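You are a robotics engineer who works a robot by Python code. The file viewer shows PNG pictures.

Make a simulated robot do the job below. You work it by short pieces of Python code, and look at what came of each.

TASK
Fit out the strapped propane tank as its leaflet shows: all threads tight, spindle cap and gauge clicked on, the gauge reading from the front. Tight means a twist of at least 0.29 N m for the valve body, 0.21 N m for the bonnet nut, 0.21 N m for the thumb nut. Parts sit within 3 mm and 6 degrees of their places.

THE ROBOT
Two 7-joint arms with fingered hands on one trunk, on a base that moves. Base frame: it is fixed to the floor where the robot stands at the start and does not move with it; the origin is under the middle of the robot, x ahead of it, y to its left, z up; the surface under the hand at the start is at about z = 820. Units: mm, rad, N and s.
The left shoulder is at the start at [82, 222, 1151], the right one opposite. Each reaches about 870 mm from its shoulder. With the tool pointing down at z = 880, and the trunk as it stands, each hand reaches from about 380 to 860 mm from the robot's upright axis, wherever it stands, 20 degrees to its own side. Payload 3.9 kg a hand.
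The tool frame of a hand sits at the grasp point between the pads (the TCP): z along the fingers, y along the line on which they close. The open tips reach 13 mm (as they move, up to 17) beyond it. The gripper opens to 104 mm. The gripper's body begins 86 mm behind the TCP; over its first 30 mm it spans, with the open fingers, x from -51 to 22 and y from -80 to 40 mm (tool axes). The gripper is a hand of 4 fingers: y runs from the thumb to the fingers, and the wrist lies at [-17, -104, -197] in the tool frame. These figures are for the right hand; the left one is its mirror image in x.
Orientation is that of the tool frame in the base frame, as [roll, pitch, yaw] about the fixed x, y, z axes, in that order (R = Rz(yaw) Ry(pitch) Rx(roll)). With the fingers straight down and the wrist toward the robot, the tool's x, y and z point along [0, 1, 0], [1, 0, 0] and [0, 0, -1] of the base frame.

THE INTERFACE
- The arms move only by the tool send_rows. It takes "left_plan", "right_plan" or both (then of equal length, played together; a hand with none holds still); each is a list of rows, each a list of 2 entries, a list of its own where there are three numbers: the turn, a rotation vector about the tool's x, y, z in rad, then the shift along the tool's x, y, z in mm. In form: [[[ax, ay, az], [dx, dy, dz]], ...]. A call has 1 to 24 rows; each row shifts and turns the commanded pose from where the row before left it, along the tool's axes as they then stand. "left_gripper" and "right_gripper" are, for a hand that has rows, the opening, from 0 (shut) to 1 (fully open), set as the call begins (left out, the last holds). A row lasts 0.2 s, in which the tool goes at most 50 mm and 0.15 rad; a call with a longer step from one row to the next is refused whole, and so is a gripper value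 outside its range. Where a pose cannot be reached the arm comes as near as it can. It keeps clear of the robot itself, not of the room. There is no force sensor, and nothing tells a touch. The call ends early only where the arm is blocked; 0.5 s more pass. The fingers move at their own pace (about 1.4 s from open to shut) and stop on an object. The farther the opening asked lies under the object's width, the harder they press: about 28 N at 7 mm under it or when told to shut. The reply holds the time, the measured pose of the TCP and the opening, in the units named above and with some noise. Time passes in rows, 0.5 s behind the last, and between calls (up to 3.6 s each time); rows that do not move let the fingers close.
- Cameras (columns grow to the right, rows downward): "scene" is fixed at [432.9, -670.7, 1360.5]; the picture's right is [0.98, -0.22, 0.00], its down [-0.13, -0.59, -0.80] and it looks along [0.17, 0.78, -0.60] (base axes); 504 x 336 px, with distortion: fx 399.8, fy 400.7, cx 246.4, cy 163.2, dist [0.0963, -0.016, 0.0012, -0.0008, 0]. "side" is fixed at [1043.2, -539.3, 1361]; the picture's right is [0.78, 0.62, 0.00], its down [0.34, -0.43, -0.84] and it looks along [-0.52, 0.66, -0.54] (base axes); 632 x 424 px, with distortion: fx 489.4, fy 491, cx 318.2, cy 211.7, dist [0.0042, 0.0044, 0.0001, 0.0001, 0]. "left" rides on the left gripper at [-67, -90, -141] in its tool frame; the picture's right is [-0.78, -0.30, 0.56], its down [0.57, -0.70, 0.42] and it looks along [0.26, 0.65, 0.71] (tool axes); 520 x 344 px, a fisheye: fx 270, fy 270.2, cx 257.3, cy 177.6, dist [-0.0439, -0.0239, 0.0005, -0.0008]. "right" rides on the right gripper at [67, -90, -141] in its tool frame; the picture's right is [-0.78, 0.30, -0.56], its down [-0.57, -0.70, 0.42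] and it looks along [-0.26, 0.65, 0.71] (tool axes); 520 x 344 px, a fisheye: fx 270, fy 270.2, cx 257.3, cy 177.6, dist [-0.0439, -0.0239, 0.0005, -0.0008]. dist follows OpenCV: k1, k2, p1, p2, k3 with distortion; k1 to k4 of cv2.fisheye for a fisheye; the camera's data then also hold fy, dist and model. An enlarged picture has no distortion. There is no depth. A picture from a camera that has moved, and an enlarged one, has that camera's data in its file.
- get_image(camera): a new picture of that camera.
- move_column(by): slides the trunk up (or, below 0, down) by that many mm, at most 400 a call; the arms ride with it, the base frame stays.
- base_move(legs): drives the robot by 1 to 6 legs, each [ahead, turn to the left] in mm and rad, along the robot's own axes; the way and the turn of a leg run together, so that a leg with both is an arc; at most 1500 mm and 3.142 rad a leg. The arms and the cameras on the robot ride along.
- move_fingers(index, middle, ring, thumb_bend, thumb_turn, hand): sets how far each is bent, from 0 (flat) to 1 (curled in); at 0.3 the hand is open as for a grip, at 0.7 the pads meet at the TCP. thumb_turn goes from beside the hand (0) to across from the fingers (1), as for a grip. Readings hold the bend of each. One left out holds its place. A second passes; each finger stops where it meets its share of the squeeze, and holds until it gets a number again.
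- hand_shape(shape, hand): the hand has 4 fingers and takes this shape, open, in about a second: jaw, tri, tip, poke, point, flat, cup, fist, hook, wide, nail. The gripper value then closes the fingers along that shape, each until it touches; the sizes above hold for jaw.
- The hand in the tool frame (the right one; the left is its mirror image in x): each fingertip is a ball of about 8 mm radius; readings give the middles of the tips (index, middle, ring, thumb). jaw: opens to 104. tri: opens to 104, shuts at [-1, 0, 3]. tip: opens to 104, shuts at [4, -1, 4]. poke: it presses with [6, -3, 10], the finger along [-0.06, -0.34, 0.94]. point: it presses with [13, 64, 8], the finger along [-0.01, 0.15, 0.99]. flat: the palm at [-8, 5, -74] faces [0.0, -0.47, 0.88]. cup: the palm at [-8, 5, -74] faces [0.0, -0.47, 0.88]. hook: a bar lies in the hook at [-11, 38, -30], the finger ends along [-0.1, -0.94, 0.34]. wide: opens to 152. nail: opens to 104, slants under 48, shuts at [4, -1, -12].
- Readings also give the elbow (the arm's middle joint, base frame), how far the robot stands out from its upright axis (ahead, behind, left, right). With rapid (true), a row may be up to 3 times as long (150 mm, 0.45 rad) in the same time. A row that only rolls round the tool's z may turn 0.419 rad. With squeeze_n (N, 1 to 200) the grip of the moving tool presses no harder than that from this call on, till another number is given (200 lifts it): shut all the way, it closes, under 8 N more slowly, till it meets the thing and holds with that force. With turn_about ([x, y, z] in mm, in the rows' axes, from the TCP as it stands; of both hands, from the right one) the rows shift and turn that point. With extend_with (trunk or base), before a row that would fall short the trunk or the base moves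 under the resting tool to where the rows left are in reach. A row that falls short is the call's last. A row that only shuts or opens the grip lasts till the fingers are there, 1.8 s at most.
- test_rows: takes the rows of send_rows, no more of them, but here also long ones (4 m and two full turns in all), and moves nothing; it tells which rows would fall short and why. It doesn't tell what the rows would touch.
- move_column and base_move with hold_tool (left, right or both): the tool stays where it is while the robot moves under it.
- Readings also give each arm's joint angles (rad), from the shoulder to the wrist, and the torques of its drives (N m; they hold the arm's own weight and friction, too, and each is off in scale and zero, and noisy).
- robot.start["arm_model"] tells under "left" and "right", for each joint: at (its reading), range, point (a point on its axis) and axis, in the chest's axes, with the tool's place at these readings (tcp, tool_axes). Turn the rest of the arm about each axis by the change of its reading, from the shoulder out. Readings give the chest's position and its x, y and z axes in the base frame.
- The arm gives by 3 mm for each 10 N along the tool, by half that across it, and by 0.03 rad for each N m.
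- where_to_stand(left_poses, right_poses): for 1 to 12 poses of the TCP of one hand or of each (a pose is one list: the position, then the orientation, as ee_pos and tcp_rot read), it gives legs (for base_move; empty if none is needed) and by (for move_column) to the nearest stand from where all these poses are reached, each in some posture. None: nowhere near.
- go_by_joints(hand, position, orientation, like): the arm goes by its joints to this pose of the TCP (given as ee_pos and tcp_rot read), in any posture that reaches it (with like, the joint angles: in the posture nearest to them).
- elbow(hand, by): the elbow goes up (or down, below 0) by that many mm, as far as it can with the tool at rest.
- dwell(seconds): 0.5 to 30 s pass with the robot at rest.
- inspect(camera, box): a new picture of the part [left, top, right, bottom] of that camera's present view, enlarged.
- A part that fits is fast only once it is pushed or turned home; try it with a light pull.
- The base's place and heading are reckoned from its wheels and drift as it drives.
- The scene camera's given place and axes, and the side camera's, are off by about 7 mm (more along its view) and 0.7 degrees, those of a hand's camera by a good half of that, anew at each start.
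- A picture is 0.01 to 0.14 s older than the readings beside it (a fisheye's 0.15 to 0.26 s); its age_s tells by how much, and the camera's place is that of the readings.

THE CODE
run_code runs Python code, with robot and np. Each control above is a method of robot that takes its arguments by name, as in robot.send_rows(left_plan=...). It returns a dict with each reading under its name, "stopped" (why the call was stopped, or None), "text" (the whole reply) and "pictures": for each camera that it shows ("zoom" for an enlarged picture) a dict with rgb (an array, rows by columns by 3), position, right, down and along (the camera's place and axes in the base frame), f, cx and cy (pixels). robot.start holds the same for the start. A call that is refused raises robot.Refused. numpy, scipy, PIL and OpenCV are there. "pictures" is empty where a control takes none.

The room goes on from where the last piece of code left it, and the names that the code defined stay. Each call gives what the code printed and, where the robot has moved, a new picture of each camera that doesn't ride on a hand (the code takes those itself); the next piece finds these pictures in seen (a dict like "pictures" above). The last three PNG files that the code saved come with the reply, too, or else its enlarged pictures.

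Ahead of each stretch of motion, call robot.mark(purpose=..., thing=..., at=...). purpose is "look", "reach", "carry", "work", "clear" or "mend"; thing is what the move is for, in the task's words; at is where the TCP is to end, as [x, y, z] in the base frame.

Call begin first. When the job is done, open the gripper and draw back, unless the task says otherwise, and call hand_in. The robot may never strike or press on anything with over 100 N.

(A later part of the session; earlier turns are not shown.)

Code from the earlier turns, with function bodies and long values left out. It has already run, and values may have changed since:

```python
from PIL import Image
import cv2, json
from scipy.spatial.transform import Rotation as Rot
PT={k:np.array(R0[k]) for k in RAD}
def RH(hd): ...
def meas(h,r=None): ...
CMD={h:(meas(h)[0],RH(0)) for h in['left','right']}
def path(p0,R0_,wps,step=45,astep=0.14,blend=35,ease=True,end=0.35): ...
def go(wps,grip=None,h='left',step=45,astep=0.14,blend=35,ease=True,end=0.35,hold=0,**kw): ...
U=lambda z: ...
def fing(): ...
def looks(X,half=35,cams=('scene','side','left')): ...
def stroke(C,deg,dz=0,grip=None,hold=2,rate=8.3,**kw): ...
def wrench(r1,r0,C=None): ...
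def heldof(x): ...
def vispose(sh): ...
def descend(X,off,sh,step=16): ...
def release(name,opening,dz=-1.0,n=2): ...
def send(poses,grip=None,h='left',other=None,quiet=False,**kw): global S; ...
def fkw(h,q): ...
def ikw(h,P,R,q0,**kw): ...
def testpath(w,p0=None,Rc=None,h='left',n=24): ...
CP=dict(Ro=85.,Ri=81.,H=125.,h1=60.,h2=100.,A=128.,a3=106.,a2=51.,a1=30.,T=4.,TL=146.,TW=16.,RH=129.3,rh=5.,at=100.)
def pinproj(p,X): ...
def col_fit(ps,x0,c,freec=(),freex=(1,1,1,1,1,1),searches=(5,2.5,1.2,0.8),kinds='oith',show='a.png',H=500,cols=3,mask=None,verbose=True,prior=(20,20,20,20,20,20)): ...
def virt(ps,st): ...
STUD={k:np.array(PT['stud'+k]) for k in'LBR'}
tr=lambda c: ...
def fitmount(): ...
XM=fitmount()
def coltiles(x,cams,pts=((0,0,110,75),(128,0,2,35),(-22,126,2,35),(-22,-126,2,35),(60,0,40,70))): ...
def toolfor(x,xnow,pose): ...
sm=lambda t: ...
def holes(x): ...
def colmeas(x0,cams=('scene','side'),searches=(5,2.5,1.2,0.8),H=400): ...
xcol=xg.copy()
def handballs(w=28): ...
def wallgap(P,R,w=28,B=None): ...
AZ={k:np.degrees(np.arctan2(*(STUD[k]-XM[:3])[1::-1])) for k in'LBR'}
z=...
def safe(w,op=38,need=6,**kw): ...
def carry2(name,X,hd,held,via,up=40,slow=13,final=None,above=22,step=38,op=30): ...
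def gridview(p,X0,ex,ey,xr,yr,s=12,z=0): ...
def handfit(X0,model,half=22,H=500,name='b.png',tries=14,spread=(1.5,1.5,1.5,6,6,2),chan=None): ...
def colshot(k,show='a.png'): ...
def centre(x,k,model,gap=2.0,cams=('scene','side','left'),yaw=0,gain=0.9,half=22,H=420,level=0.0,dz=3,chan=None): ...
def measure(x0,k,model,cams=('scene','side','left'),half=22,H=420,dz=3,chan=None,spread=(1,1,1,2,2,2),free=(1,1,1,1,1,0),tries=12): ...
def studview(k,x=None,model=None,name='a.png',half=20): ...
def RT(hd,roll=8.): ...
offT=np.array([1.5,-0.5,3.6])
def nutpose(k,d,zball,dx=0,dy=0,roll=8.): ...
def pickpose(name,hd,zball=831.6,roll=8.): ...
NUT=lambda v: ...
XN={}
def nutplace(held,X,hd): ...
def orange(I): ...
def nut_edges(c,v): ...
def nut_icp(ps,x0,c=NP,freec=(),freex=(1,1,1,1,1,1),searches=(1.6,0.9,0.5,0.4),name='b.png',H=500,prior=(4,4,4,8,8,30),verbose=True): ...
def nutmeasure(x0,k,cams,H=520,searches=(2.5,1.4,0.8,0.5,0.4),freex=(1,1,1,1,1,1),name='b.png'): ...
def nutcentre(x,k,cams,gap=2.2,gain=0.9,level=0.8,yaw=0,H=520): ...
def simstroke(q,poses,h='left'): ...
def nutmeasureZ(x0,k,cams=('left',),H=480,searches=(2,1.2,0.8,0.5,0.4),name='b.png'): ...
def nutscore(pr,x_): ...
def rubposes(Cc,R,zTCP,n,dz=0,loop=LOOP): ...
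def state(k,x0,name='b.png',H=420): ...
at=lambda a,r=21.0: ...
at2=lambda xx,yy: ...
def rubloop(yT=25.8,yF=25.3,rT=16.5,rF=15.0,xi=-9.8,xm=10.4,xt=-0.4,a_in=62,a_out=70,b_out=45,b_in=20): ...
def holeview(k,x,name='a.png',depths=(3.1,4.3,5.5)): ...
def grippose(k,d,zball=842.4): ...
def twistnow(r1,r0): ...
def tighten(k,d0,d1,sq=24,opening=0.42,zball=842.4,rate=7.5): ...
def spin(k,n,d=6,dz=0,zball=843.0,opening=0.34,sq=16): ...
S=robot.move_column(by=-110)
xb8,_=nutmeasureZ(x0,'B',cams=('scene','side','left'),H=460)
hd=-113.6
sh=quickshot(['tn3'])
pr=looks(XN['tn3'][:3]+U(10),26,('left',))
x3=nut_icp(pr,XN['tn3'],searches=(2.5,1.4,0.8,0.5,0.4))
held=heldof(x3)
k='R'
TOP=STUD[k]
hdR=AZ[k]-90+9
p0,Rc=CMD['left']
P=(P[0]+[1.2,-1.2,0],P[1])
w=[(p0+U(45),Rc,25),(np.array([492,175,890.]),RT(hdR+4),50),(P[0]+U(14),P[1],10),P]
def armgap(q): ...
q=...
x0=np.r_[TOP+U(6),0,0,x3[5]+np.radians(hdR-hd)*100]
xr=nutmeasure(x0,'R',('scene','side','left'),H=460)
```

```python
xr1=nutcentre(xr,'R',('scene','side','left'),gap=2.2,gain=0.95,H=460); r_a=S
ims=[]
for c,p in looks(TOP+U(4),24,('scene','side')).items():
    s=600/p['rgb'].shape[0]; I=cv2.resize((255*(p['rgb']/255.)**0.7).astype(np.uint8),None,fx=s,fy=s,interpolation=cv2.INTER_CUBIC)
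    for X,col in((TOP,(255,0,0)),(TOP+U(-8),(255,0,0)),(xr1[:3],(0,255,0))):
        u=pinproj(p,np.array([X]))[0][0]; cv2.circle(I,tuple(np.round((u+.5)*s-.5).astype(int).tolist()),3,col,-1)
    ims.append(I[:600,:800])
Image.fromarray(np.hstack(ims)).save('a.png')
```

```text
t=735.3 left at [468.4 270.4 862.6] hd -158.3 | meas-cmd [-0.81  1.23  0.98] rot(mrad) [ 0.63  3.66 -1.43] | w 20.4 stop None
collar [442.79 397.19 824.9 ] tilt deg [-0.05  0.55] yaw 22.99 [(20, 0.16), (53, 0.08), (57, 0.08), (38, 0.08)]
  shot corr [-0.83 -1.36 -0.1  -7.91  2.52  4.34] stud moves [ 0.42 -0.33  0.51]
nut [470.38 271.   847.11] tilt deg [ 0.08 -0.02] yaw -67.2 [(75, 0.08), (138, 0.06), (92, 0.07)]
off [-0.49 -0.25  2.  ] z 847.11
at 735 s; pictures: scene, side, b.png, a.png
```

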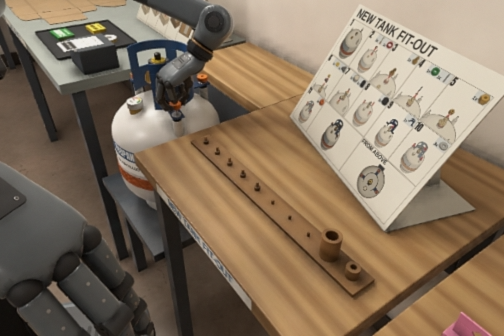

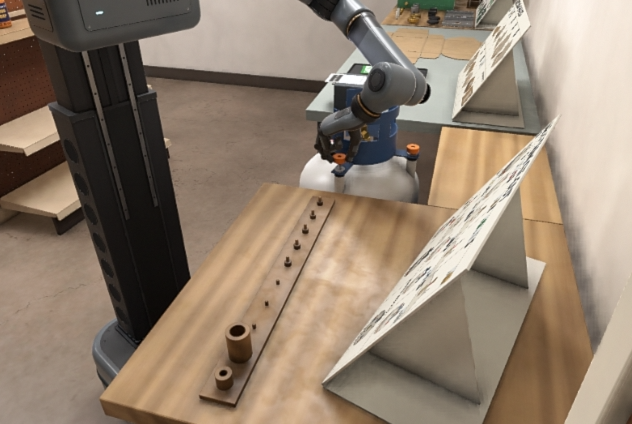

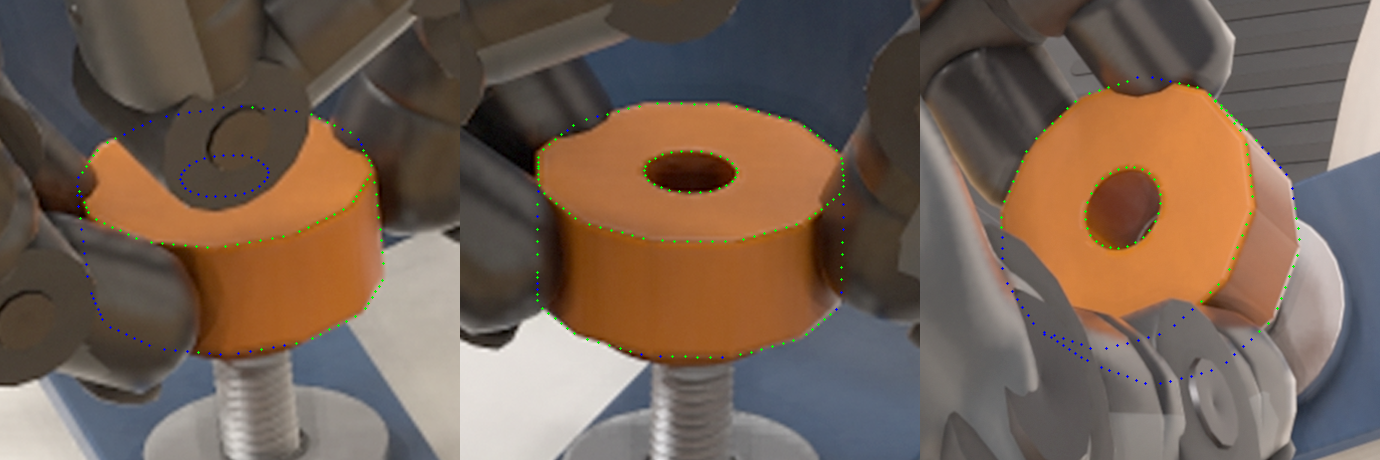

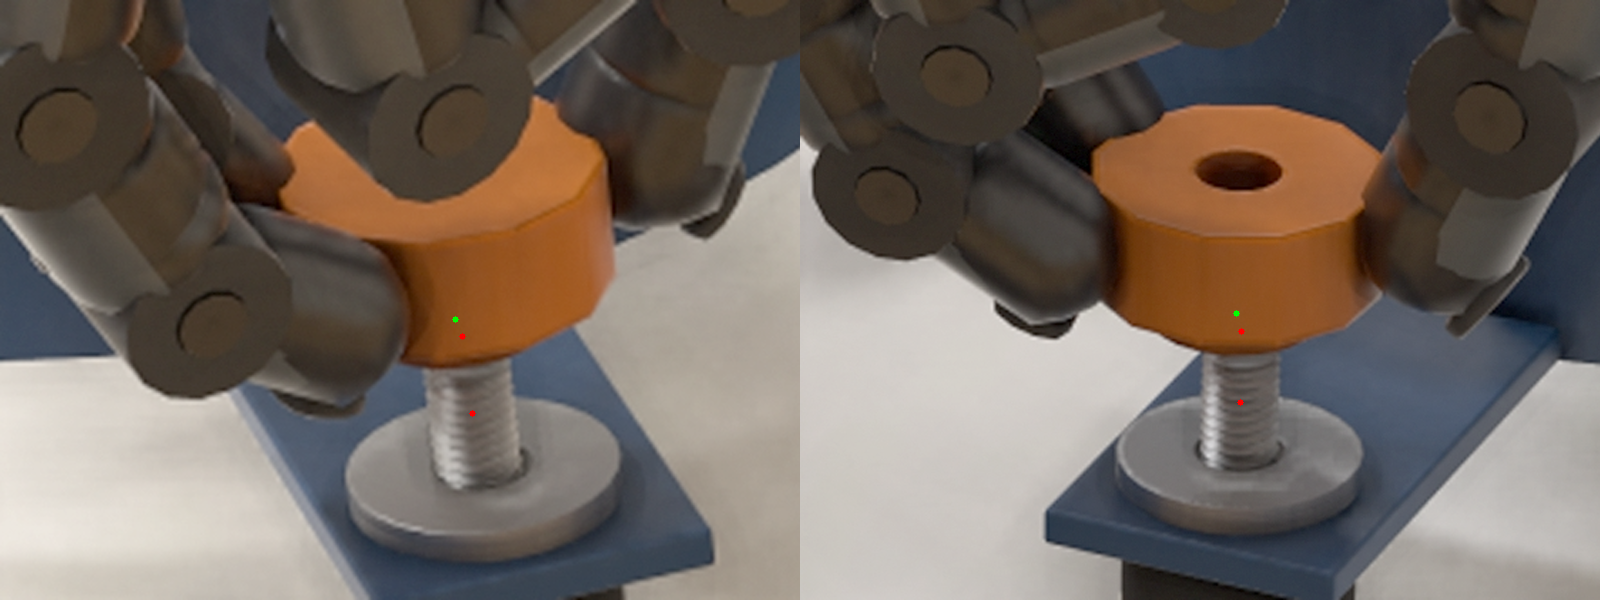

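```python
p0,Rc=CMD['left']; a=p0+np.r_[0.8*(TOP-xr1[:3])[:2],0]; D=xr1[2]-835.3
robot.mark(purpose='carry',thing='thumb nut',at=list(a-U(D)))
send([(a-U(t),Rc) for t in(1.5,4,7,D-1.5,D,D,D)]); fing(); r_b=S
wrench(r_b,r_a)
x0=xr1.copy(); x0[:3]=np.r_[TOP[:2],837.2]; x0[3:5]=0
xr2=nutmeasure(x0,'R',('scene','side'),H=560)
```

```text
t=736.8 left at [470.5 270.7 852. ] hd -158.4 | meas-cmd [0.9  1.33 2.19] rot(mrad) [-0.5   1.09 -1.72] | w 20.4 stop None
bend [0.64, 0.64, 1.0, 0.6, 1.0] tips [[-7.6, 15.1, 3.7], [10.8, 14.8, 4.1], [30.3, -5.6, -65.0], [-0.7, -22.1, 3.0]] w 20.4 tq [11.65, 7.91, 8.44, 3.22, 0.89, 0.2, -0.11]
hand pushes: F [ 0.1  -1.34 -2.34] M [-0.   -0.11 -0.04] +- [0.18 0.24 0.13] resid [-0.47  0.66  0.13  0.47 -0.01 -0.02  0.  ]
nut [470.81 271.52 836.88] tilt deg [ 0.06 -0.46] yaw -66.5 [(80, 0.09), (135, 0.05)]
off [-0.06  0.27 -8.23] z 836.88
at 737 s; pictures: scene, side, b.png
```

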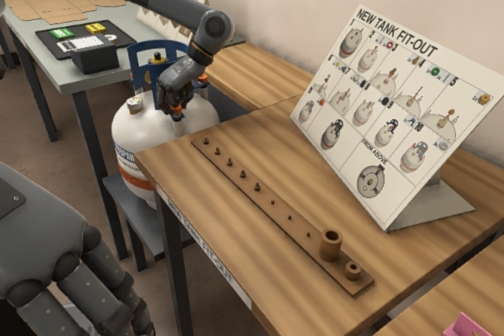

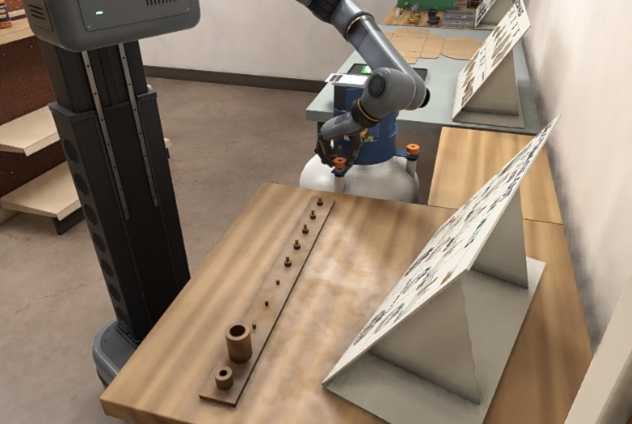

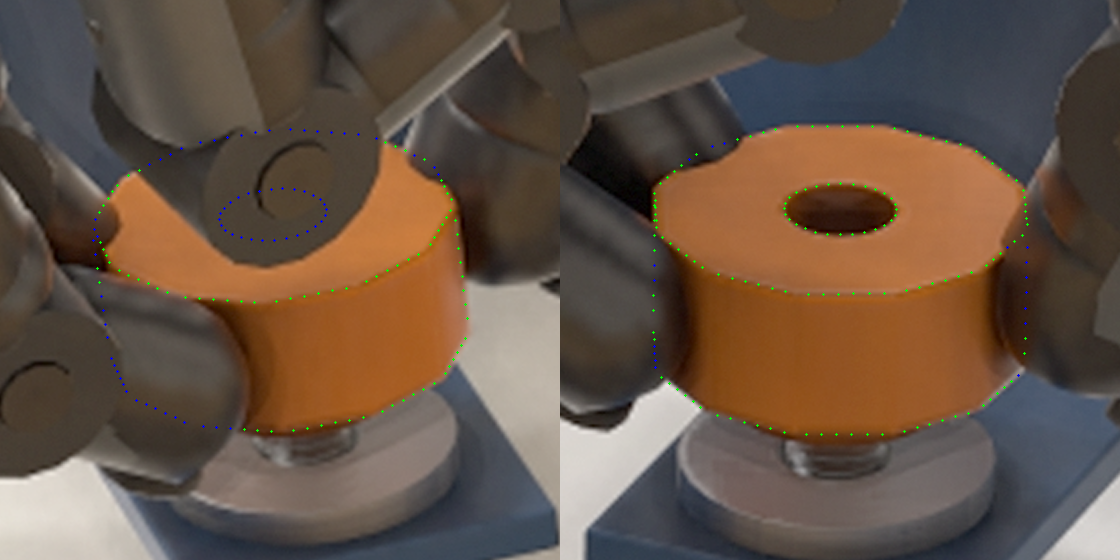

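```python
p0,Rc=CMD['left']; sh=colshot('R',show=None); pv_,Rv=vispose(sh); print('CMD-vis',p0-pv_, p0+Rc@held[0])
Cc=TOP+np.r_[(0.35*(p0-pv_)+0.35*(p0+Rc@held[0]-TOP))[:2],0]; print(Cc); dzc_=-0.6
robot.mark(purpose='work',thing='thumb nut',at=list(p0-U(0.6)))
stroke(Cc,-30,dz=-0.7,hold=2); fing(); wrench(S,r_a); print(S['left_joint angles'])
x0=xr2.copy(); x0[5]-=np.radians(26)*100
xr3=nutmeasure(x0,'R',('scene','side'),H=560)
```

```text
collar [442.32 397.99 824.94] tilt deg [-0.01  0.22] yaw 23.03 [(21, 0.19), (50, 0.08), (53, 0.04), (39, 0.07)]
  shot corr [-1.29  0.34 -0.27 -2.54  0.99  2.97] stud moves [ 0.93 -1.12  0.41]
CMD-vis [-0.03 -2.17 -1.85] [470.09 268.86 834.47]
[470.59 269.66 845.11]
t=738.3 left at [468.9 270.4 850.8] hd 171.7 | meas-cmd [-0.69  0.5   1.69] rot(mrad) [ 0.96  0.06 -0.26] | w 20.4 stop None
bend [0.64, 0.65, 1.0, 0.6, 1.0] tips [[-7.6, 15.1, 3.7], [10.8, 14.8, 4.1], [30.3, -5.6, -65.0], [-1.0, -22.3, 3.7]] w 20.4 tq [11.49, 5.9, 6.86, 2.47, 0.76, 0.21, -0.13]
hand pushes: F [-0.93 -1.68 -5.24] M [ 0.19  0.02 -0.15] +- [0.19 0.22 0.12] resid [ 0.73 -0.87 -0.42 -0.19 -0.03  0.02  0.  ]
[0.59, 1.005, -1.014, 1.517, -1.796, 1.831, 0.548]
nut [470.9  271.44 836.88] tilt deg [ 0.12 -0.44] yaw -92.1 [(131, 0.05), (107, 0.05)]
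off [ 0.03  0.18 -8.23] z 836.88
at 738 s; pictures: scene, side, b.png
```

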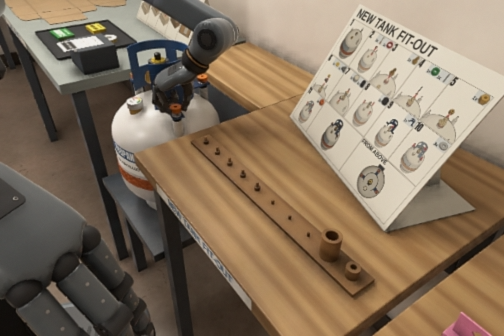

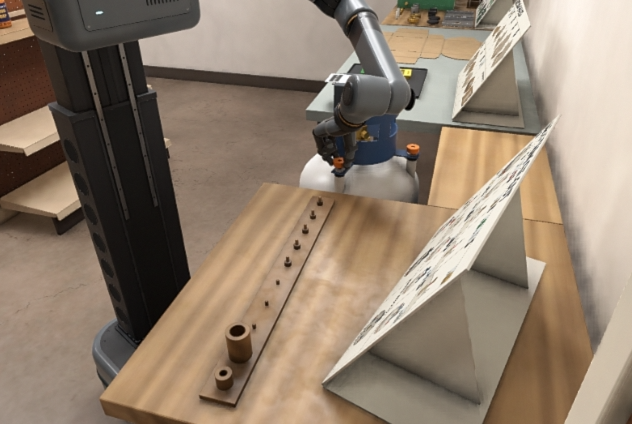

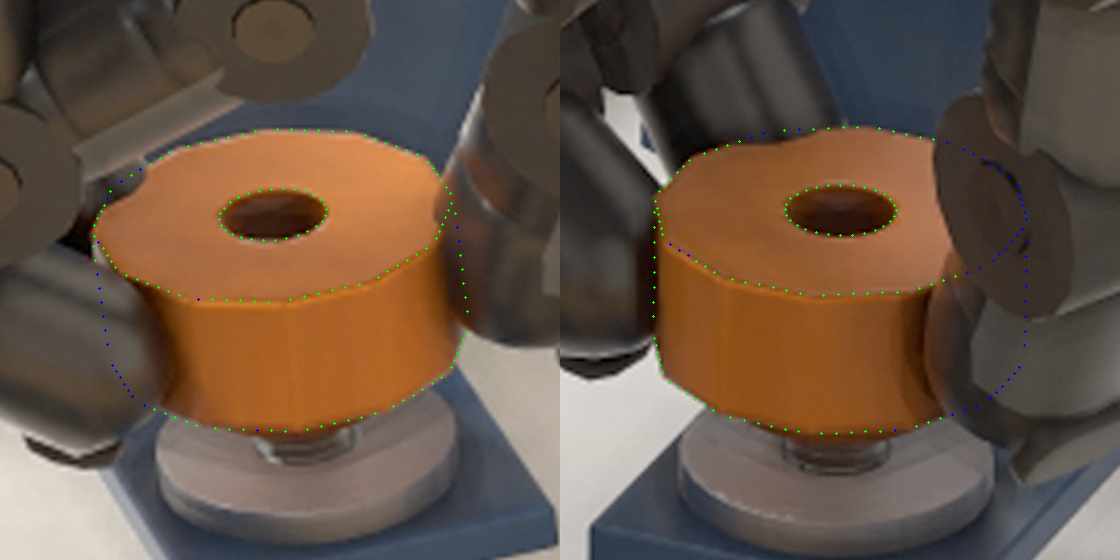

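```python
spin('R',5,d=6,zball=845,dz=-1.2)
print(S['left_joint angles'],S['chest position'])
x0=xr3.copy(); x0[2]=833.8
xr4,_=nutmeasureZ(x0,'R',cams=('scene','side'),H=560)
```

```text
t=755.1 left at [469.3 272.7 851. ] hd -161.3 | meas-cmd [-0.64  1.15  4.03] rot(mrad) [ 0.79  1.93 -1.96] | w 34.3 stop None
bend [0.56, 0.57, 0.95, 0.57, 1.0] tips [[-8.9, 25.2, 3.5], [11.3, 24.9, 3.7], [29.8, -7.0, -53.9], [-0.1, -27.6, 3.0]] w 34.3 tq [12.8, 8.09, 8.67, 2.43, 1.03, 0.74, -0.04]
[0.489, 1.035, -0.897, 1.445, -1.616, 1.721, 0.824] [88.2, 4.9, 1292.9]
nut [470.77 271.53 833.72] tilt deg [0. 0.] yaw -86.9 [(89, 0.07), (134, 0.05)]
off [-0.1   0.28] z 833.72 yaw mod 30: 3.1
at 755 s; pictures: scene, side, b.png
```

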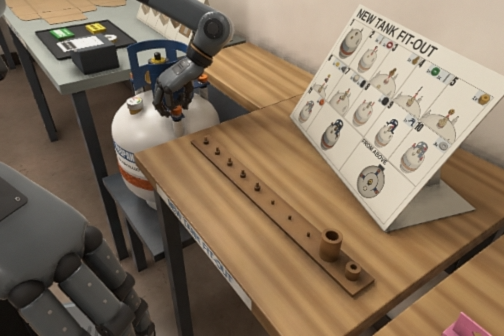

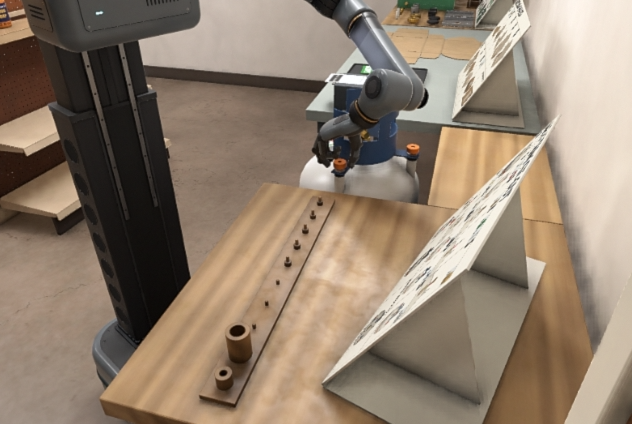

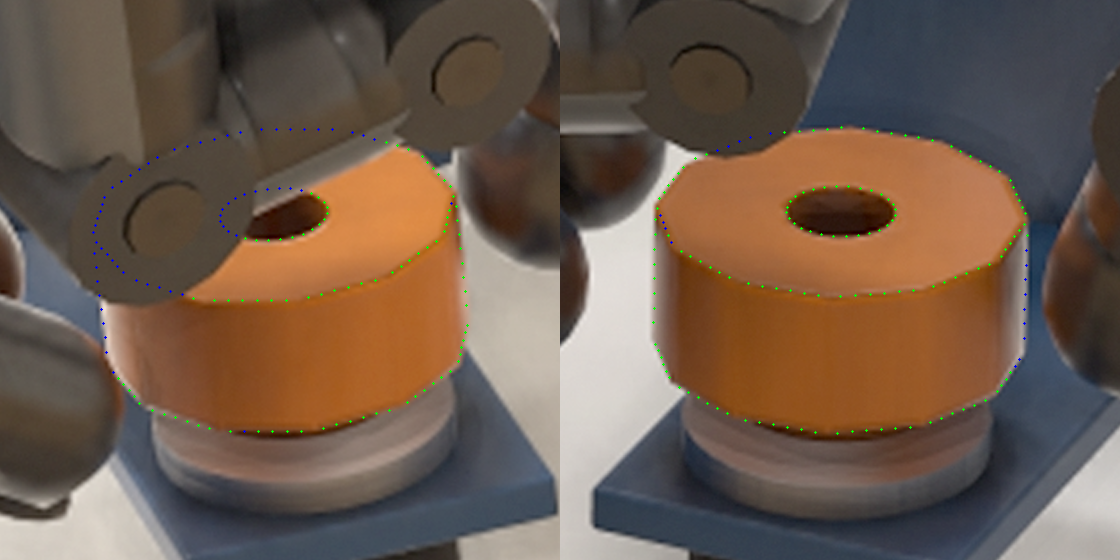

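```python
dzc_=-1.4
spin('R',4,d=6,zball=843.8,dz=-1.0)
x0=xr4.copy(); x0[2]=831.9
xr5,_=nutmeasureZ(x0,'R',cams=('scene','side'),H=560)
sh=colshot('R',show=None); pv_,Rv=vispose(sh); print('CMD-vis',CMD['left'][0]-pv_)
```

```text
t=766.9 left at [469.6 271.9 847.1] hd -161.3 | meas-cmd [-0.34  0.35  1.93] rot(mrad) [-0.79  3.49 -1.68] | w 35.2 stop None
bend [0.56, 0.56, 0.95, 0.57, 1.0] tips [[-8.9, 25.2, 3.5], [11.5, 25.9, 3.5], [29.8, -7.0, -53.9], [0.1, -25.0, 3.3]] w 35.2 tq [12.42, 8.31, 8.49, 2.69, 0.96, 0.67, -0.03]
nut [470.83 271.46 831.91] tilt deg [0. 0.] yaw -77.4 [(90, 0.1), (132, 0.05)]
off [-0.05  0.21] z 831.91 yaw mod 30: 12.6
collar [441.9  398.45 824.93] tilt deg [-0.03  0.05] yaw 22.93 [(20, 0.21), (47, 0.08), (57, 0.05), (36, 0.08)]
  shot corr [-1.45  1.49 -0.54 -0.57 -0.21  0.32] stud moves [ 1.62 -1.55  0.29]
CMD-vis [ 0.07 -0.7  -1.84]
at 767 s; pictures: scene, side, b.png
```

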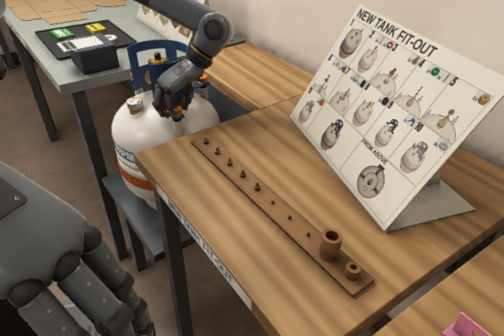

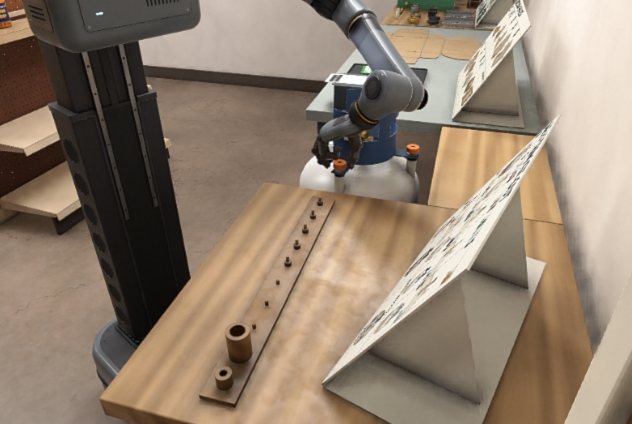

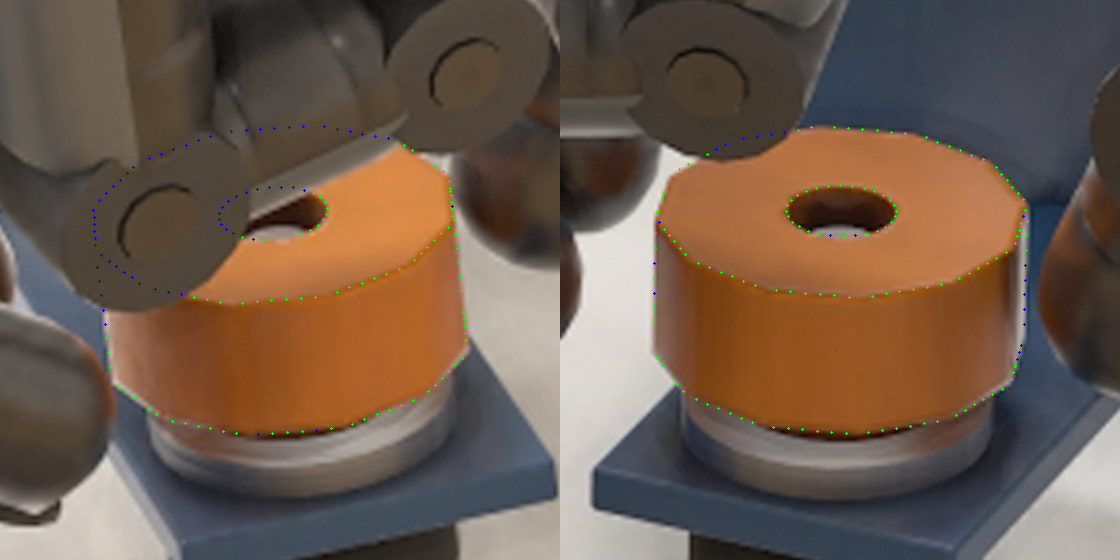

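```python
k='R'; Cc=np.r_[470.7,270.1,845.1]
q=np.array(S['left_joint angles']); q,ok=ikw('left',*grippose('R',22),q); print(ok,armgap(q))
tighten('R',22,-18,sq=28); r_t0=S
print(S['left_joint angles'],'twist vs cmd mrad',1000*Rot.from_matrix(meas('left')[1]@CMD['left'][1].T).as_rotvec())
x0=xr5.copy(); x0[5]-=np.radians(22)*100
xr6,_=nutmeasureZ(x0,'R',cams=('scene','side'),H=560)
```

```text
True (np.float64(83.57311615818008), array([ 300.,  450., 1157.]), array([ 580.,  294., 1037.]))
t=771.9 left at [469.6 272.1 845.8] hd 175.1 | meas-cmd [-0.36  0.25  1.03] rot(mrad) [-1.48  1.71  5.92] | w 17.0 stop None
bend [0.65, 0.66, 1.0, 0.6, 1.0] tips [[-7.8, 15.4, 4.3], [11.5, 14.6, 2.7], [30.3, -3.4, -63.9], [-2.6, -21.1, 1.9]] w 17.0 tq [14.86, 7.55, 9.82, 2.45, 0.54, 0.7, -0.16]
[0.579, 1.014, -1.012, 1.504, -1.77, 1.799, 0.579] twist vs cmd mrad [-1.48  1.71  5.92]
nut [470.87 271.35 831.8 ] tilt deg [0. 0.] yaw -76.1 [(120, 0.08), (109, 0.07)]
off [-0.    0.09] z 831.80 yaw mod 30: 13.9
at 772 s; pictures: scene, side, b.png
```

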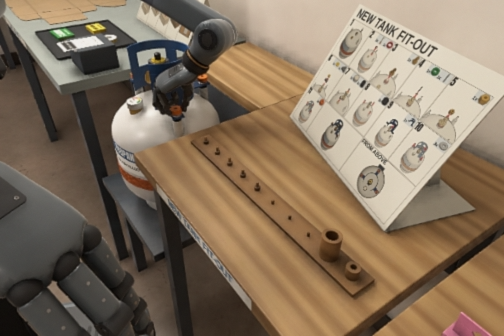

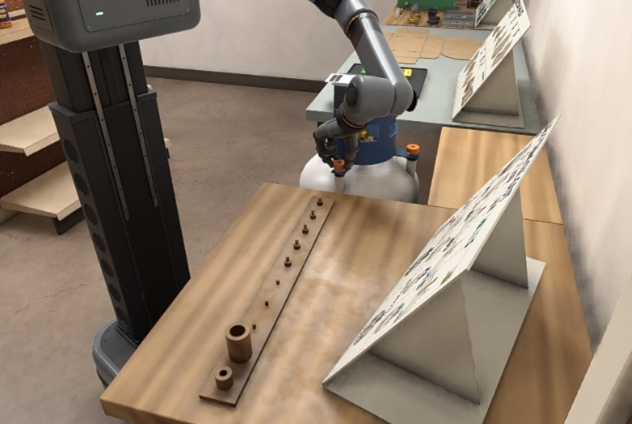

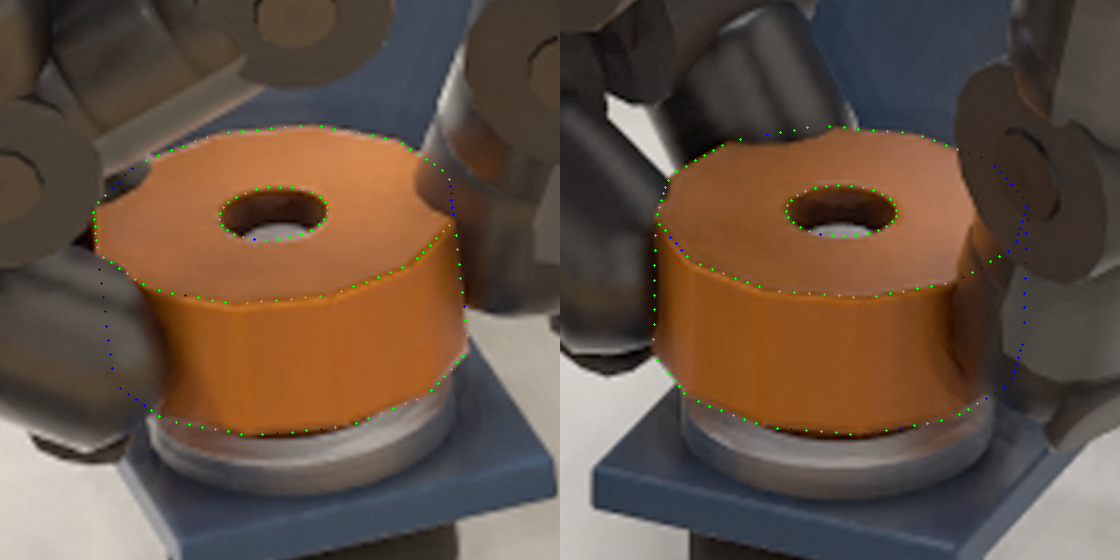

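```python
robot.mark(purpose='work',thing='thumb nut',at=list(CMD['left'][0]))
send([CMD['left']]*2,0.42,quiet=True); r_baseR=S; fing()
print('stroke 1'); twistnow(r_t0,r_baseR)
tighten('R',22,-18,sq=28); r_t1=S
twistnow(r_t1,r_baseR)
x0=xr6.copy(); x0[5]-=np.radians(20)*100
xr7,_=nutmeasureZ(x0,'R',cams=('scene','side'),H=560)
```

```text
bend [0.53, 0.53, 0.95, 0.53, 1.0] tips [[-9.8, 30.2, 4.0], [10.5, 30.1, 3.8], [30.0, -7.0, -54.6], [0.4, -31.6, 3.2]] w 44.3 tq [12.9, 7.28, 8.24, 2.4, 0.84, 0.81, 0.02]
stroke 1
hand pushes: F [3.09 0.27 2.36] M [ 0.01  0.01 -0.25] +- [0.19 0.23 0.12] resid [-0.18 -0.2   0.19 -0.03 -0.01  0.01 -0.  ]
  wrist twist mrad [-0.9  1.1  5.1]
t=779.3 left at [468.9 268.7 846.1] hd 175.3 | meas-cmd [-1.06 -3.15  1.33] rot(mrad) [-6.65 -0.02  9.62] | w 18.4 stop None
bend [0.64, 0.68, 1.0, 0.6, 0.98] tips [[-8.0, 16.8, 4.9], [10.6, 11.8, 3.4], [29.4, -4.0, -64.5], [-4.5, -21.0, 1.8]] w 18.4 tq [12.34, 10.58, 7.68, 0.89, -0.48, 1.65, -0.1]
hand pushes: F [0.28 6.46 0.18] M [-0.05  0.02 -0.42] +- [0.2  0.23 0.12] resid [-0.11  0.13  0.07 -0.04  0.01 -0.   -0.  ]
  wrist twist mrad [-6.1 -0.7  8.8]
nut [470.83 271.33 831.75] tilt deg [0. 0.] yaw -88.4 [(113, 0.09), (104, 0.05)]
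off [-0.05  0.08] z 831.75 yaw mod 30: 1.6
at 779 s; pictures: scene, side, b.png
```

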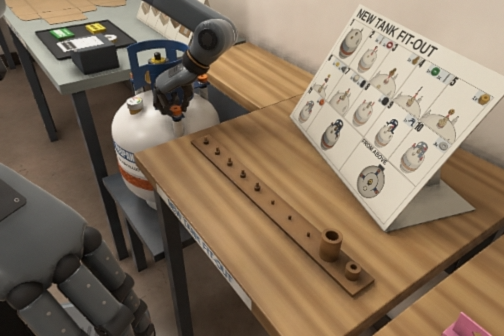

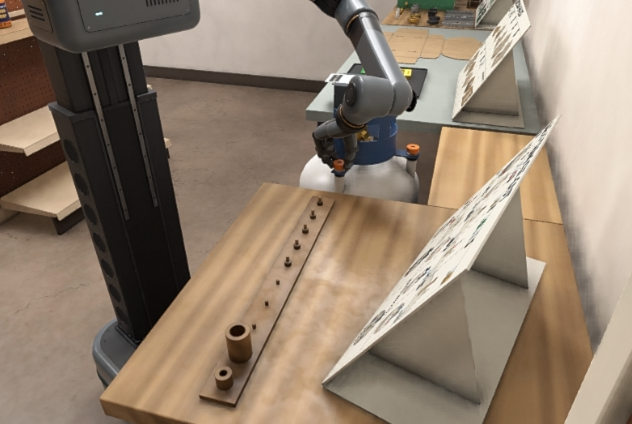

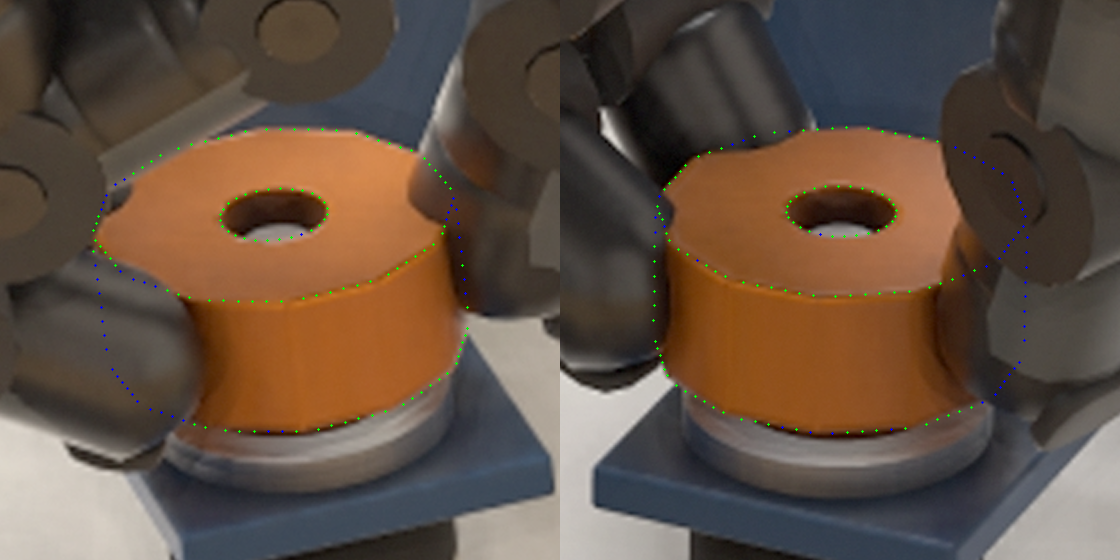

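```python
p0,Rc=CMD['left']
out=np.array([np.cos(np.radians(AZ['R'])),np.sin(np.radians(AZ['R'])),0])
w=[(p0+U(38)+3*out,Rc,14),(np.array([478,195,925.]),RT(-172),50),(np.array([440,20,1040.]),RH(-110))]
safe(w,op=46)
q=np.array(S['left_joint angles'])
for Pp,Rp in path(*CMD['left'],w):
    q,ok=ikw('left',Pp,Rp,q); print(ok,q.round(2),armgap(q))
release('thumb nut',0.44,dz=0,n=2)
robot.mark(purpose='clear',thing='thumb nut',at=list(w[-1][0]))
ps=path(*CMD['left'],w); print(len(ps))
go(w,hold=1)
print(S['left_joint angles'],S['left_elbow'],S['left_gripper_width'])
```

```text
wall gap 16.3 [-10.  38.  -5.] [470. 271. 856.] every row is in reach
True [ 0.6   1.05 -1.01  1.56 -1.74  1.83  0.6 ] (np.float64(128.5105245029221), array([ 337.,  438., 1178.]), array([ 570.,  217., 1061.]))
True [ 0.62  1.04 -0.97  1.59 -1.68  1.87  0.72] (np.float64(158.99999176766565), array([ 343.,  434., 1180.]), array([ 576.,  201., 1088.]))
True [ 0.65  0.98 -0.94  1.6  -1.62  1.88  0.89] (np.float64(178.0208109450167), array([ 354.,  422., 1172.]), array([ 583.,  176., 1109.]))
True [ 0.65  0.95 -0.9   1.62 -1.56  1.87  1.04] (np.float64(184.50774134352162), array([ 357.,  416., 1168.]), array([ 584.,  163., 1127.]))
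True [ 0.63  0.94 -0.85  1.66 -1.52  1.82  1.19] (np.float64(187.67700328610613), array([ 354.,  416., 1164.]), array([ 580.,  160., 1141.]))
True [ 0.61  0.93 -0.81  1.71 -1.48  1.77  1.34] (np.float64(189.0792343559167), array([ 351.,  416., 1161.]), array([ 573.,  155., 1156.]))
True [ 0.59  0.93 -0.77  1.76 -1.46  1.7   1.48] (np.float64(190.9667703474106), array([ 348.,  416., 1158.]), array([ 563.,  150., 1171.]))
True [ 0.57  0.92 -0.74  1.82 -1.45  1.63  1.64] (np.float64(193.37625900626654), array([ 346.,  417., 1155.]), array([ 551.,  145., 1185.]))
True [ 0.56  0.92 -0.71  1.88 -1.46  1.56  1.79] (np.float64(196.38817591445536), array([ 344.,  416., 1153.]), array([ 538.,  138., 1199.]))
True [ 0.56  0.91 -0.69  1.94 -1.48  1.48  1.95] (np.float64(200.08882346995233), array([ 344.,  415., 1151.]), array([ 522.,  130., 1213.]))
True [ 0.56  0.9  -0.68  1.99 -1.51  1.43  2.09] (np.float64(200.32937536224165), array([ 345.,  414., 1150.]), array([ 508.,  122., 1224.]))
True [ 0.56  0.89 -0.67  2.03 -1.54  1.39  2.2 ] (np.float64(199.7615250707501), array([ 346.,  412., 1149.]), array([ 498.,  116., 1232.]))
True [ 0.57  0.89 -0.66  2.05 -1.57  1.37  2.26] (np.float64(199.4561476018642), array([ 348.,  410., 1149.]), array([ 492.,  112., 1237.]))
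13
t=784.1 left at [ 439.1   19.3 1043. ] hd -109.9 | meas-cmd [-0.9 -0.7  3. ] rot(mrad) [-2.86 -3.22  1.06] | w 46.7 stop None
[0.742, 1.04, -0.869, 2.063, -1.428, 1.182, 2.253] [366.1, 430.0, 1200.6] 46.7
at 784 s; pictures: scene, side
```

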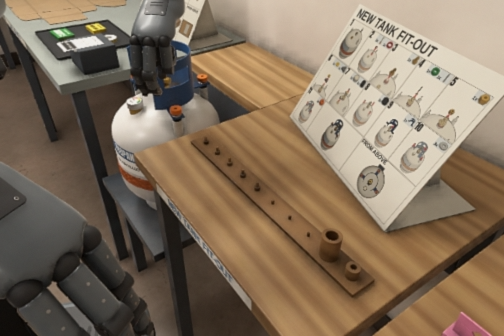

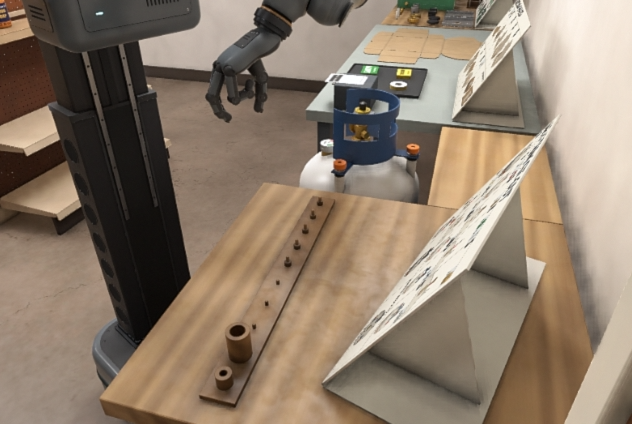

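```python
w=[(np.array([345,30,1075.]),RH(-80))]
print(testpath(w))
robot.mark(purpose='clear',thing='propane tank',at=list(w[-1][0]))
go(w,1.0,hold=2); fing()
ims=[]
for c,p in looks(np.array([443,396,880.]),150,('scene','side')).items():
    s=720/p['rgb'].shape[0]; I=cv2.resize((255*(p['rgb']/255.)**0.8).astype(np.uint8),None,fx=s,fy=s,interpolation=cv2.INTER_CUBIC); W=I.shape[1]; ims.append(I[:720,max(0,W//2-480):W//2+480])
Image.fromarray(np.hstack(ims)).save('a.png')
z=robot.inspect(camera='scene',box=[285,0,504,230])['pictures']['zoom']; Image.fromarray(cv2.resize(z['rgb'],None,fx=1100/z['rgb'].shape[1],fy=1100/z['rgb'].shape[1],interpolation=cv2.INTER_CUBIC)).save('b.png')
```

```text
left hand would fall short: row 5, 6 (row 5: joint 4, 7 at its end (1 is at the shoulder); short by 5.0 mm and 0.017 rad; another posture of the arm reaches the last pose; with extend_with the robot l
STOPPED None ['left hand out of reach, approached as far as the arm can: row 5 (row 5: joint 4, 7 at its end (1 is at the shoulder); short by 5.0 mm and 0.017 rad)']
t=785.5 left at [ 356.9   29.7 1070.8] hd -83.6 | meas-cmd [11.9 -0.3 -4.2] rot(mrad) [ -1.86  -5.32 -63.54] | w 103.0 stop None
Traceback (most recent call last):
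  File "code278", line 4, in <module>
    go(w,1.0,hold=2); fing()
    ~~^^^^^^^^^^^^^^
  File "code19", line 48, in go
    ps=path(*CMD[h],wps,step,astep,blend,ease,end); send(ps+[ps[-1]]*hold,grip,h,**kw)
                                                    ~~~~^^^^^^^^^^^^^^^^^^^^^^^^^^^^^^
  File "code130", line 13, in send
    if S['stopped'] or odd: print('STOPPED',S['stopped'],odd); report(h); raise RuntimeError('stopped')
                                                                          ^^^^^^^^^^^^^^^^^^^^^^^^^^^^^
RuntimeError: stopped
at 785 s; pictures: scene, side
```

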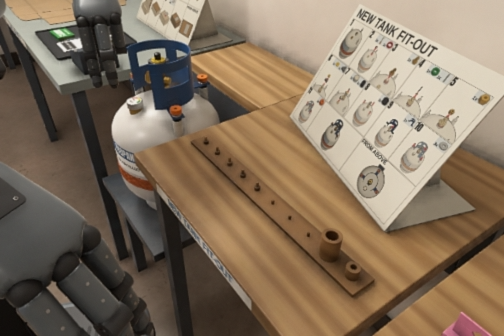

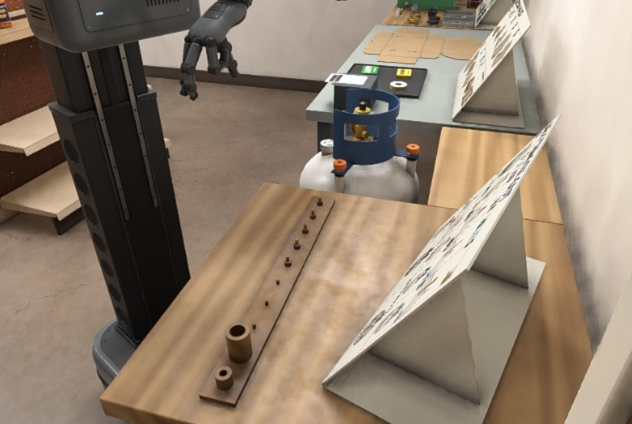

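```python
CMD['left']=meas('left')
ims=[]
for c,p in looks(np.array([443,396,880.]),150,('scene','side')).items():
    s=720/p['rgb'].shape[0]; I=cv2.resize((255*(p['rgb']/255.)**0.8).astype(np.uint8),None,fx=s,fy=s,interpolation=cv2.INTER_CUBIC); W=I.shape[1]; ims.append(I[:720,max(0,W//2-480):W//2+480])
Image.fromarray(np.hstack(ims)).save('a.png')
z=robot.inspect(camera='scene',box=[310,95,460,215])['pictures']['zoom']; Image.fromarray(cv2.resize(z['rgb'],None,fx=1300/z['rgb'].shape[1],fy=1300/z['rgb'].shape[1],interpolation=cv2.INTER_CUBIC)).save('b.png')
for kk,xx in(('B',xb8),('R',xr7)):
    nutmeasureZ(xx,kk,cams=('scene','side'),H=400,name='c.png')
tl=coltiles(xcol,['scene','side']); xc_,_=col_fit(tl,xcol,CP,searches=(3,1.5,0.8),show=None); print(xc_[:2]-XM[:2])
```

```text
nut [560.47 445.99 831.92] tilt deg [0. 0.] yaw -21.3 [(151, 0.07), (150, 0.05)]
off [-0.11  0.22] z 831.92 yaw mod 30: 8.7
nut [470.75 271.62 831.79] tilt deg [0. 0.] yaw -89.9 [(143, 0.05), (149, 0.05)]
off [-0.13  0.36] z 831.79 yaw mod 30: 0.1
collar [443.51 396.88 825.02] tilt deg [-0.03 -0.01] yaw 22.83 [(155, 0.09), (25, 0.19), (22, 0.19), (37, 0.2), (81, 0.07), (158, 0.11), (40, 0.13), (28, 0.05), (32, 0.12), (127, 0.13)]
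[0.99 0.75]
at 785 s; pictures: a.png, b.png, c.png
```

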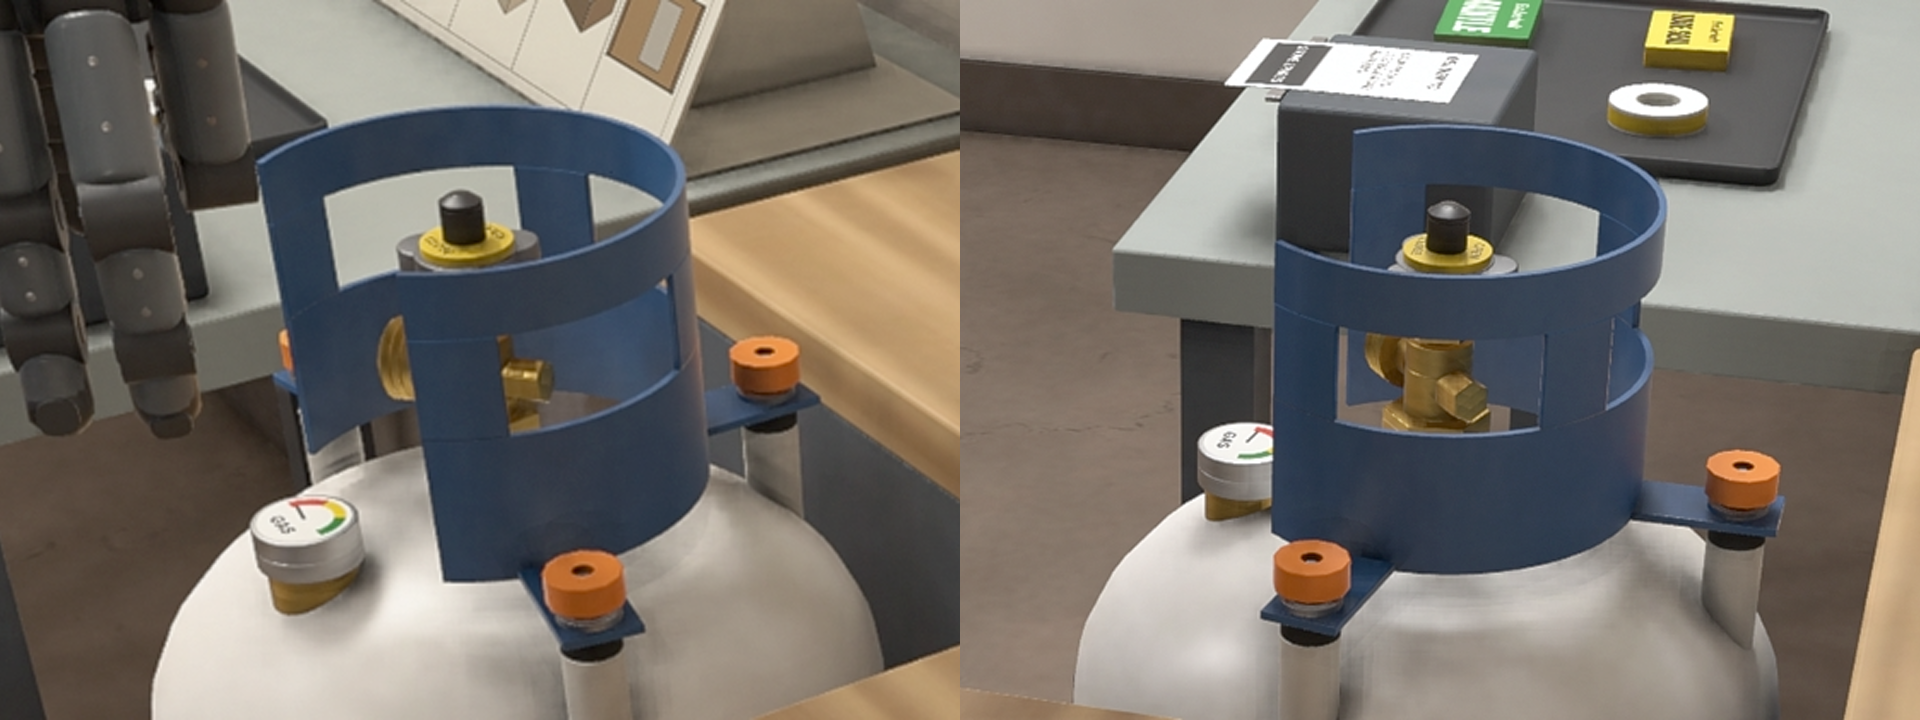

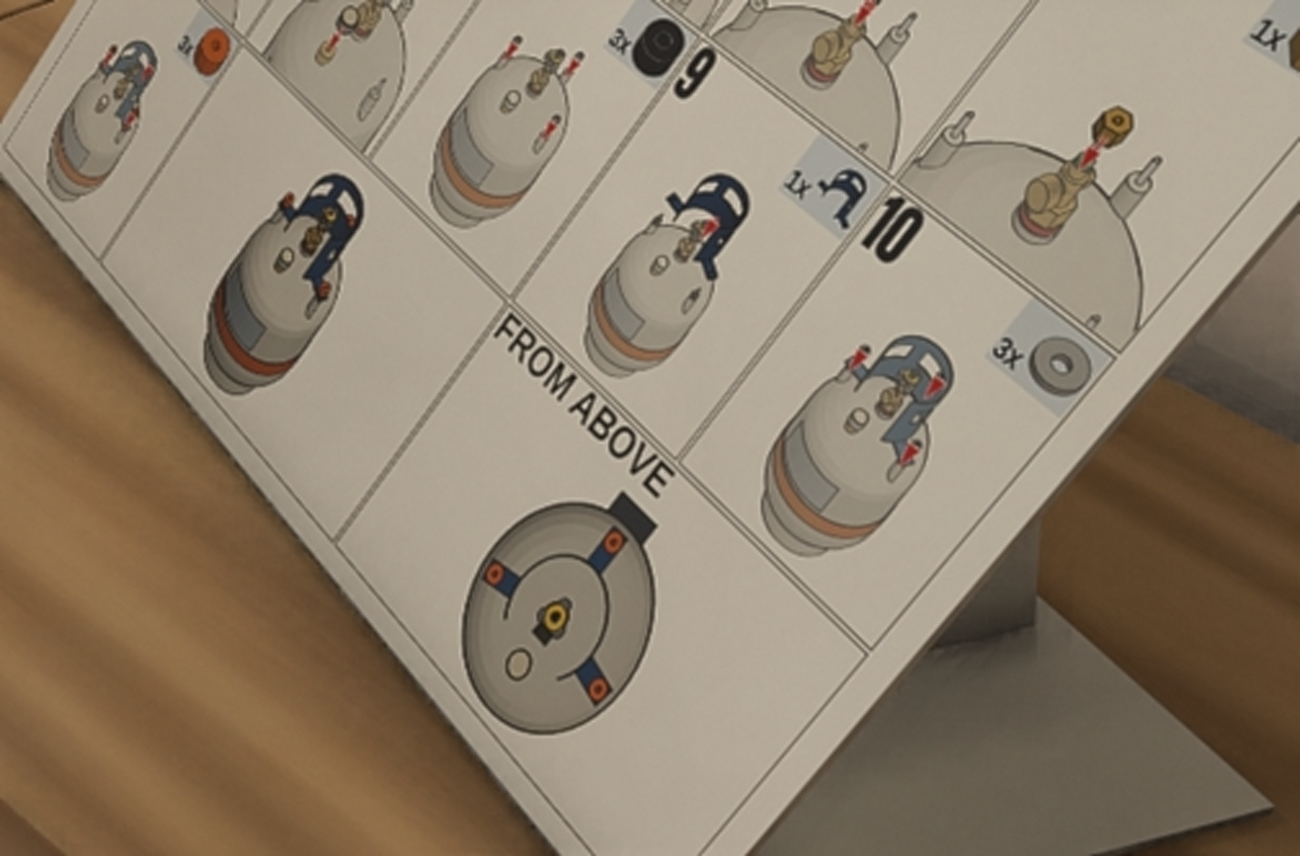

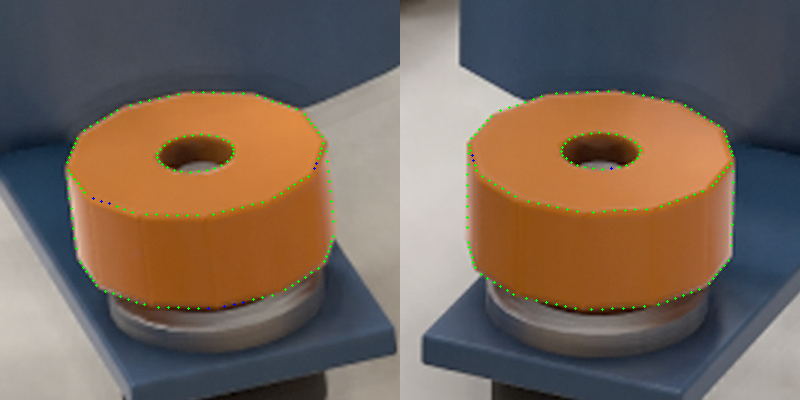

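Request:
hand_in()

```text
Handed in.
```

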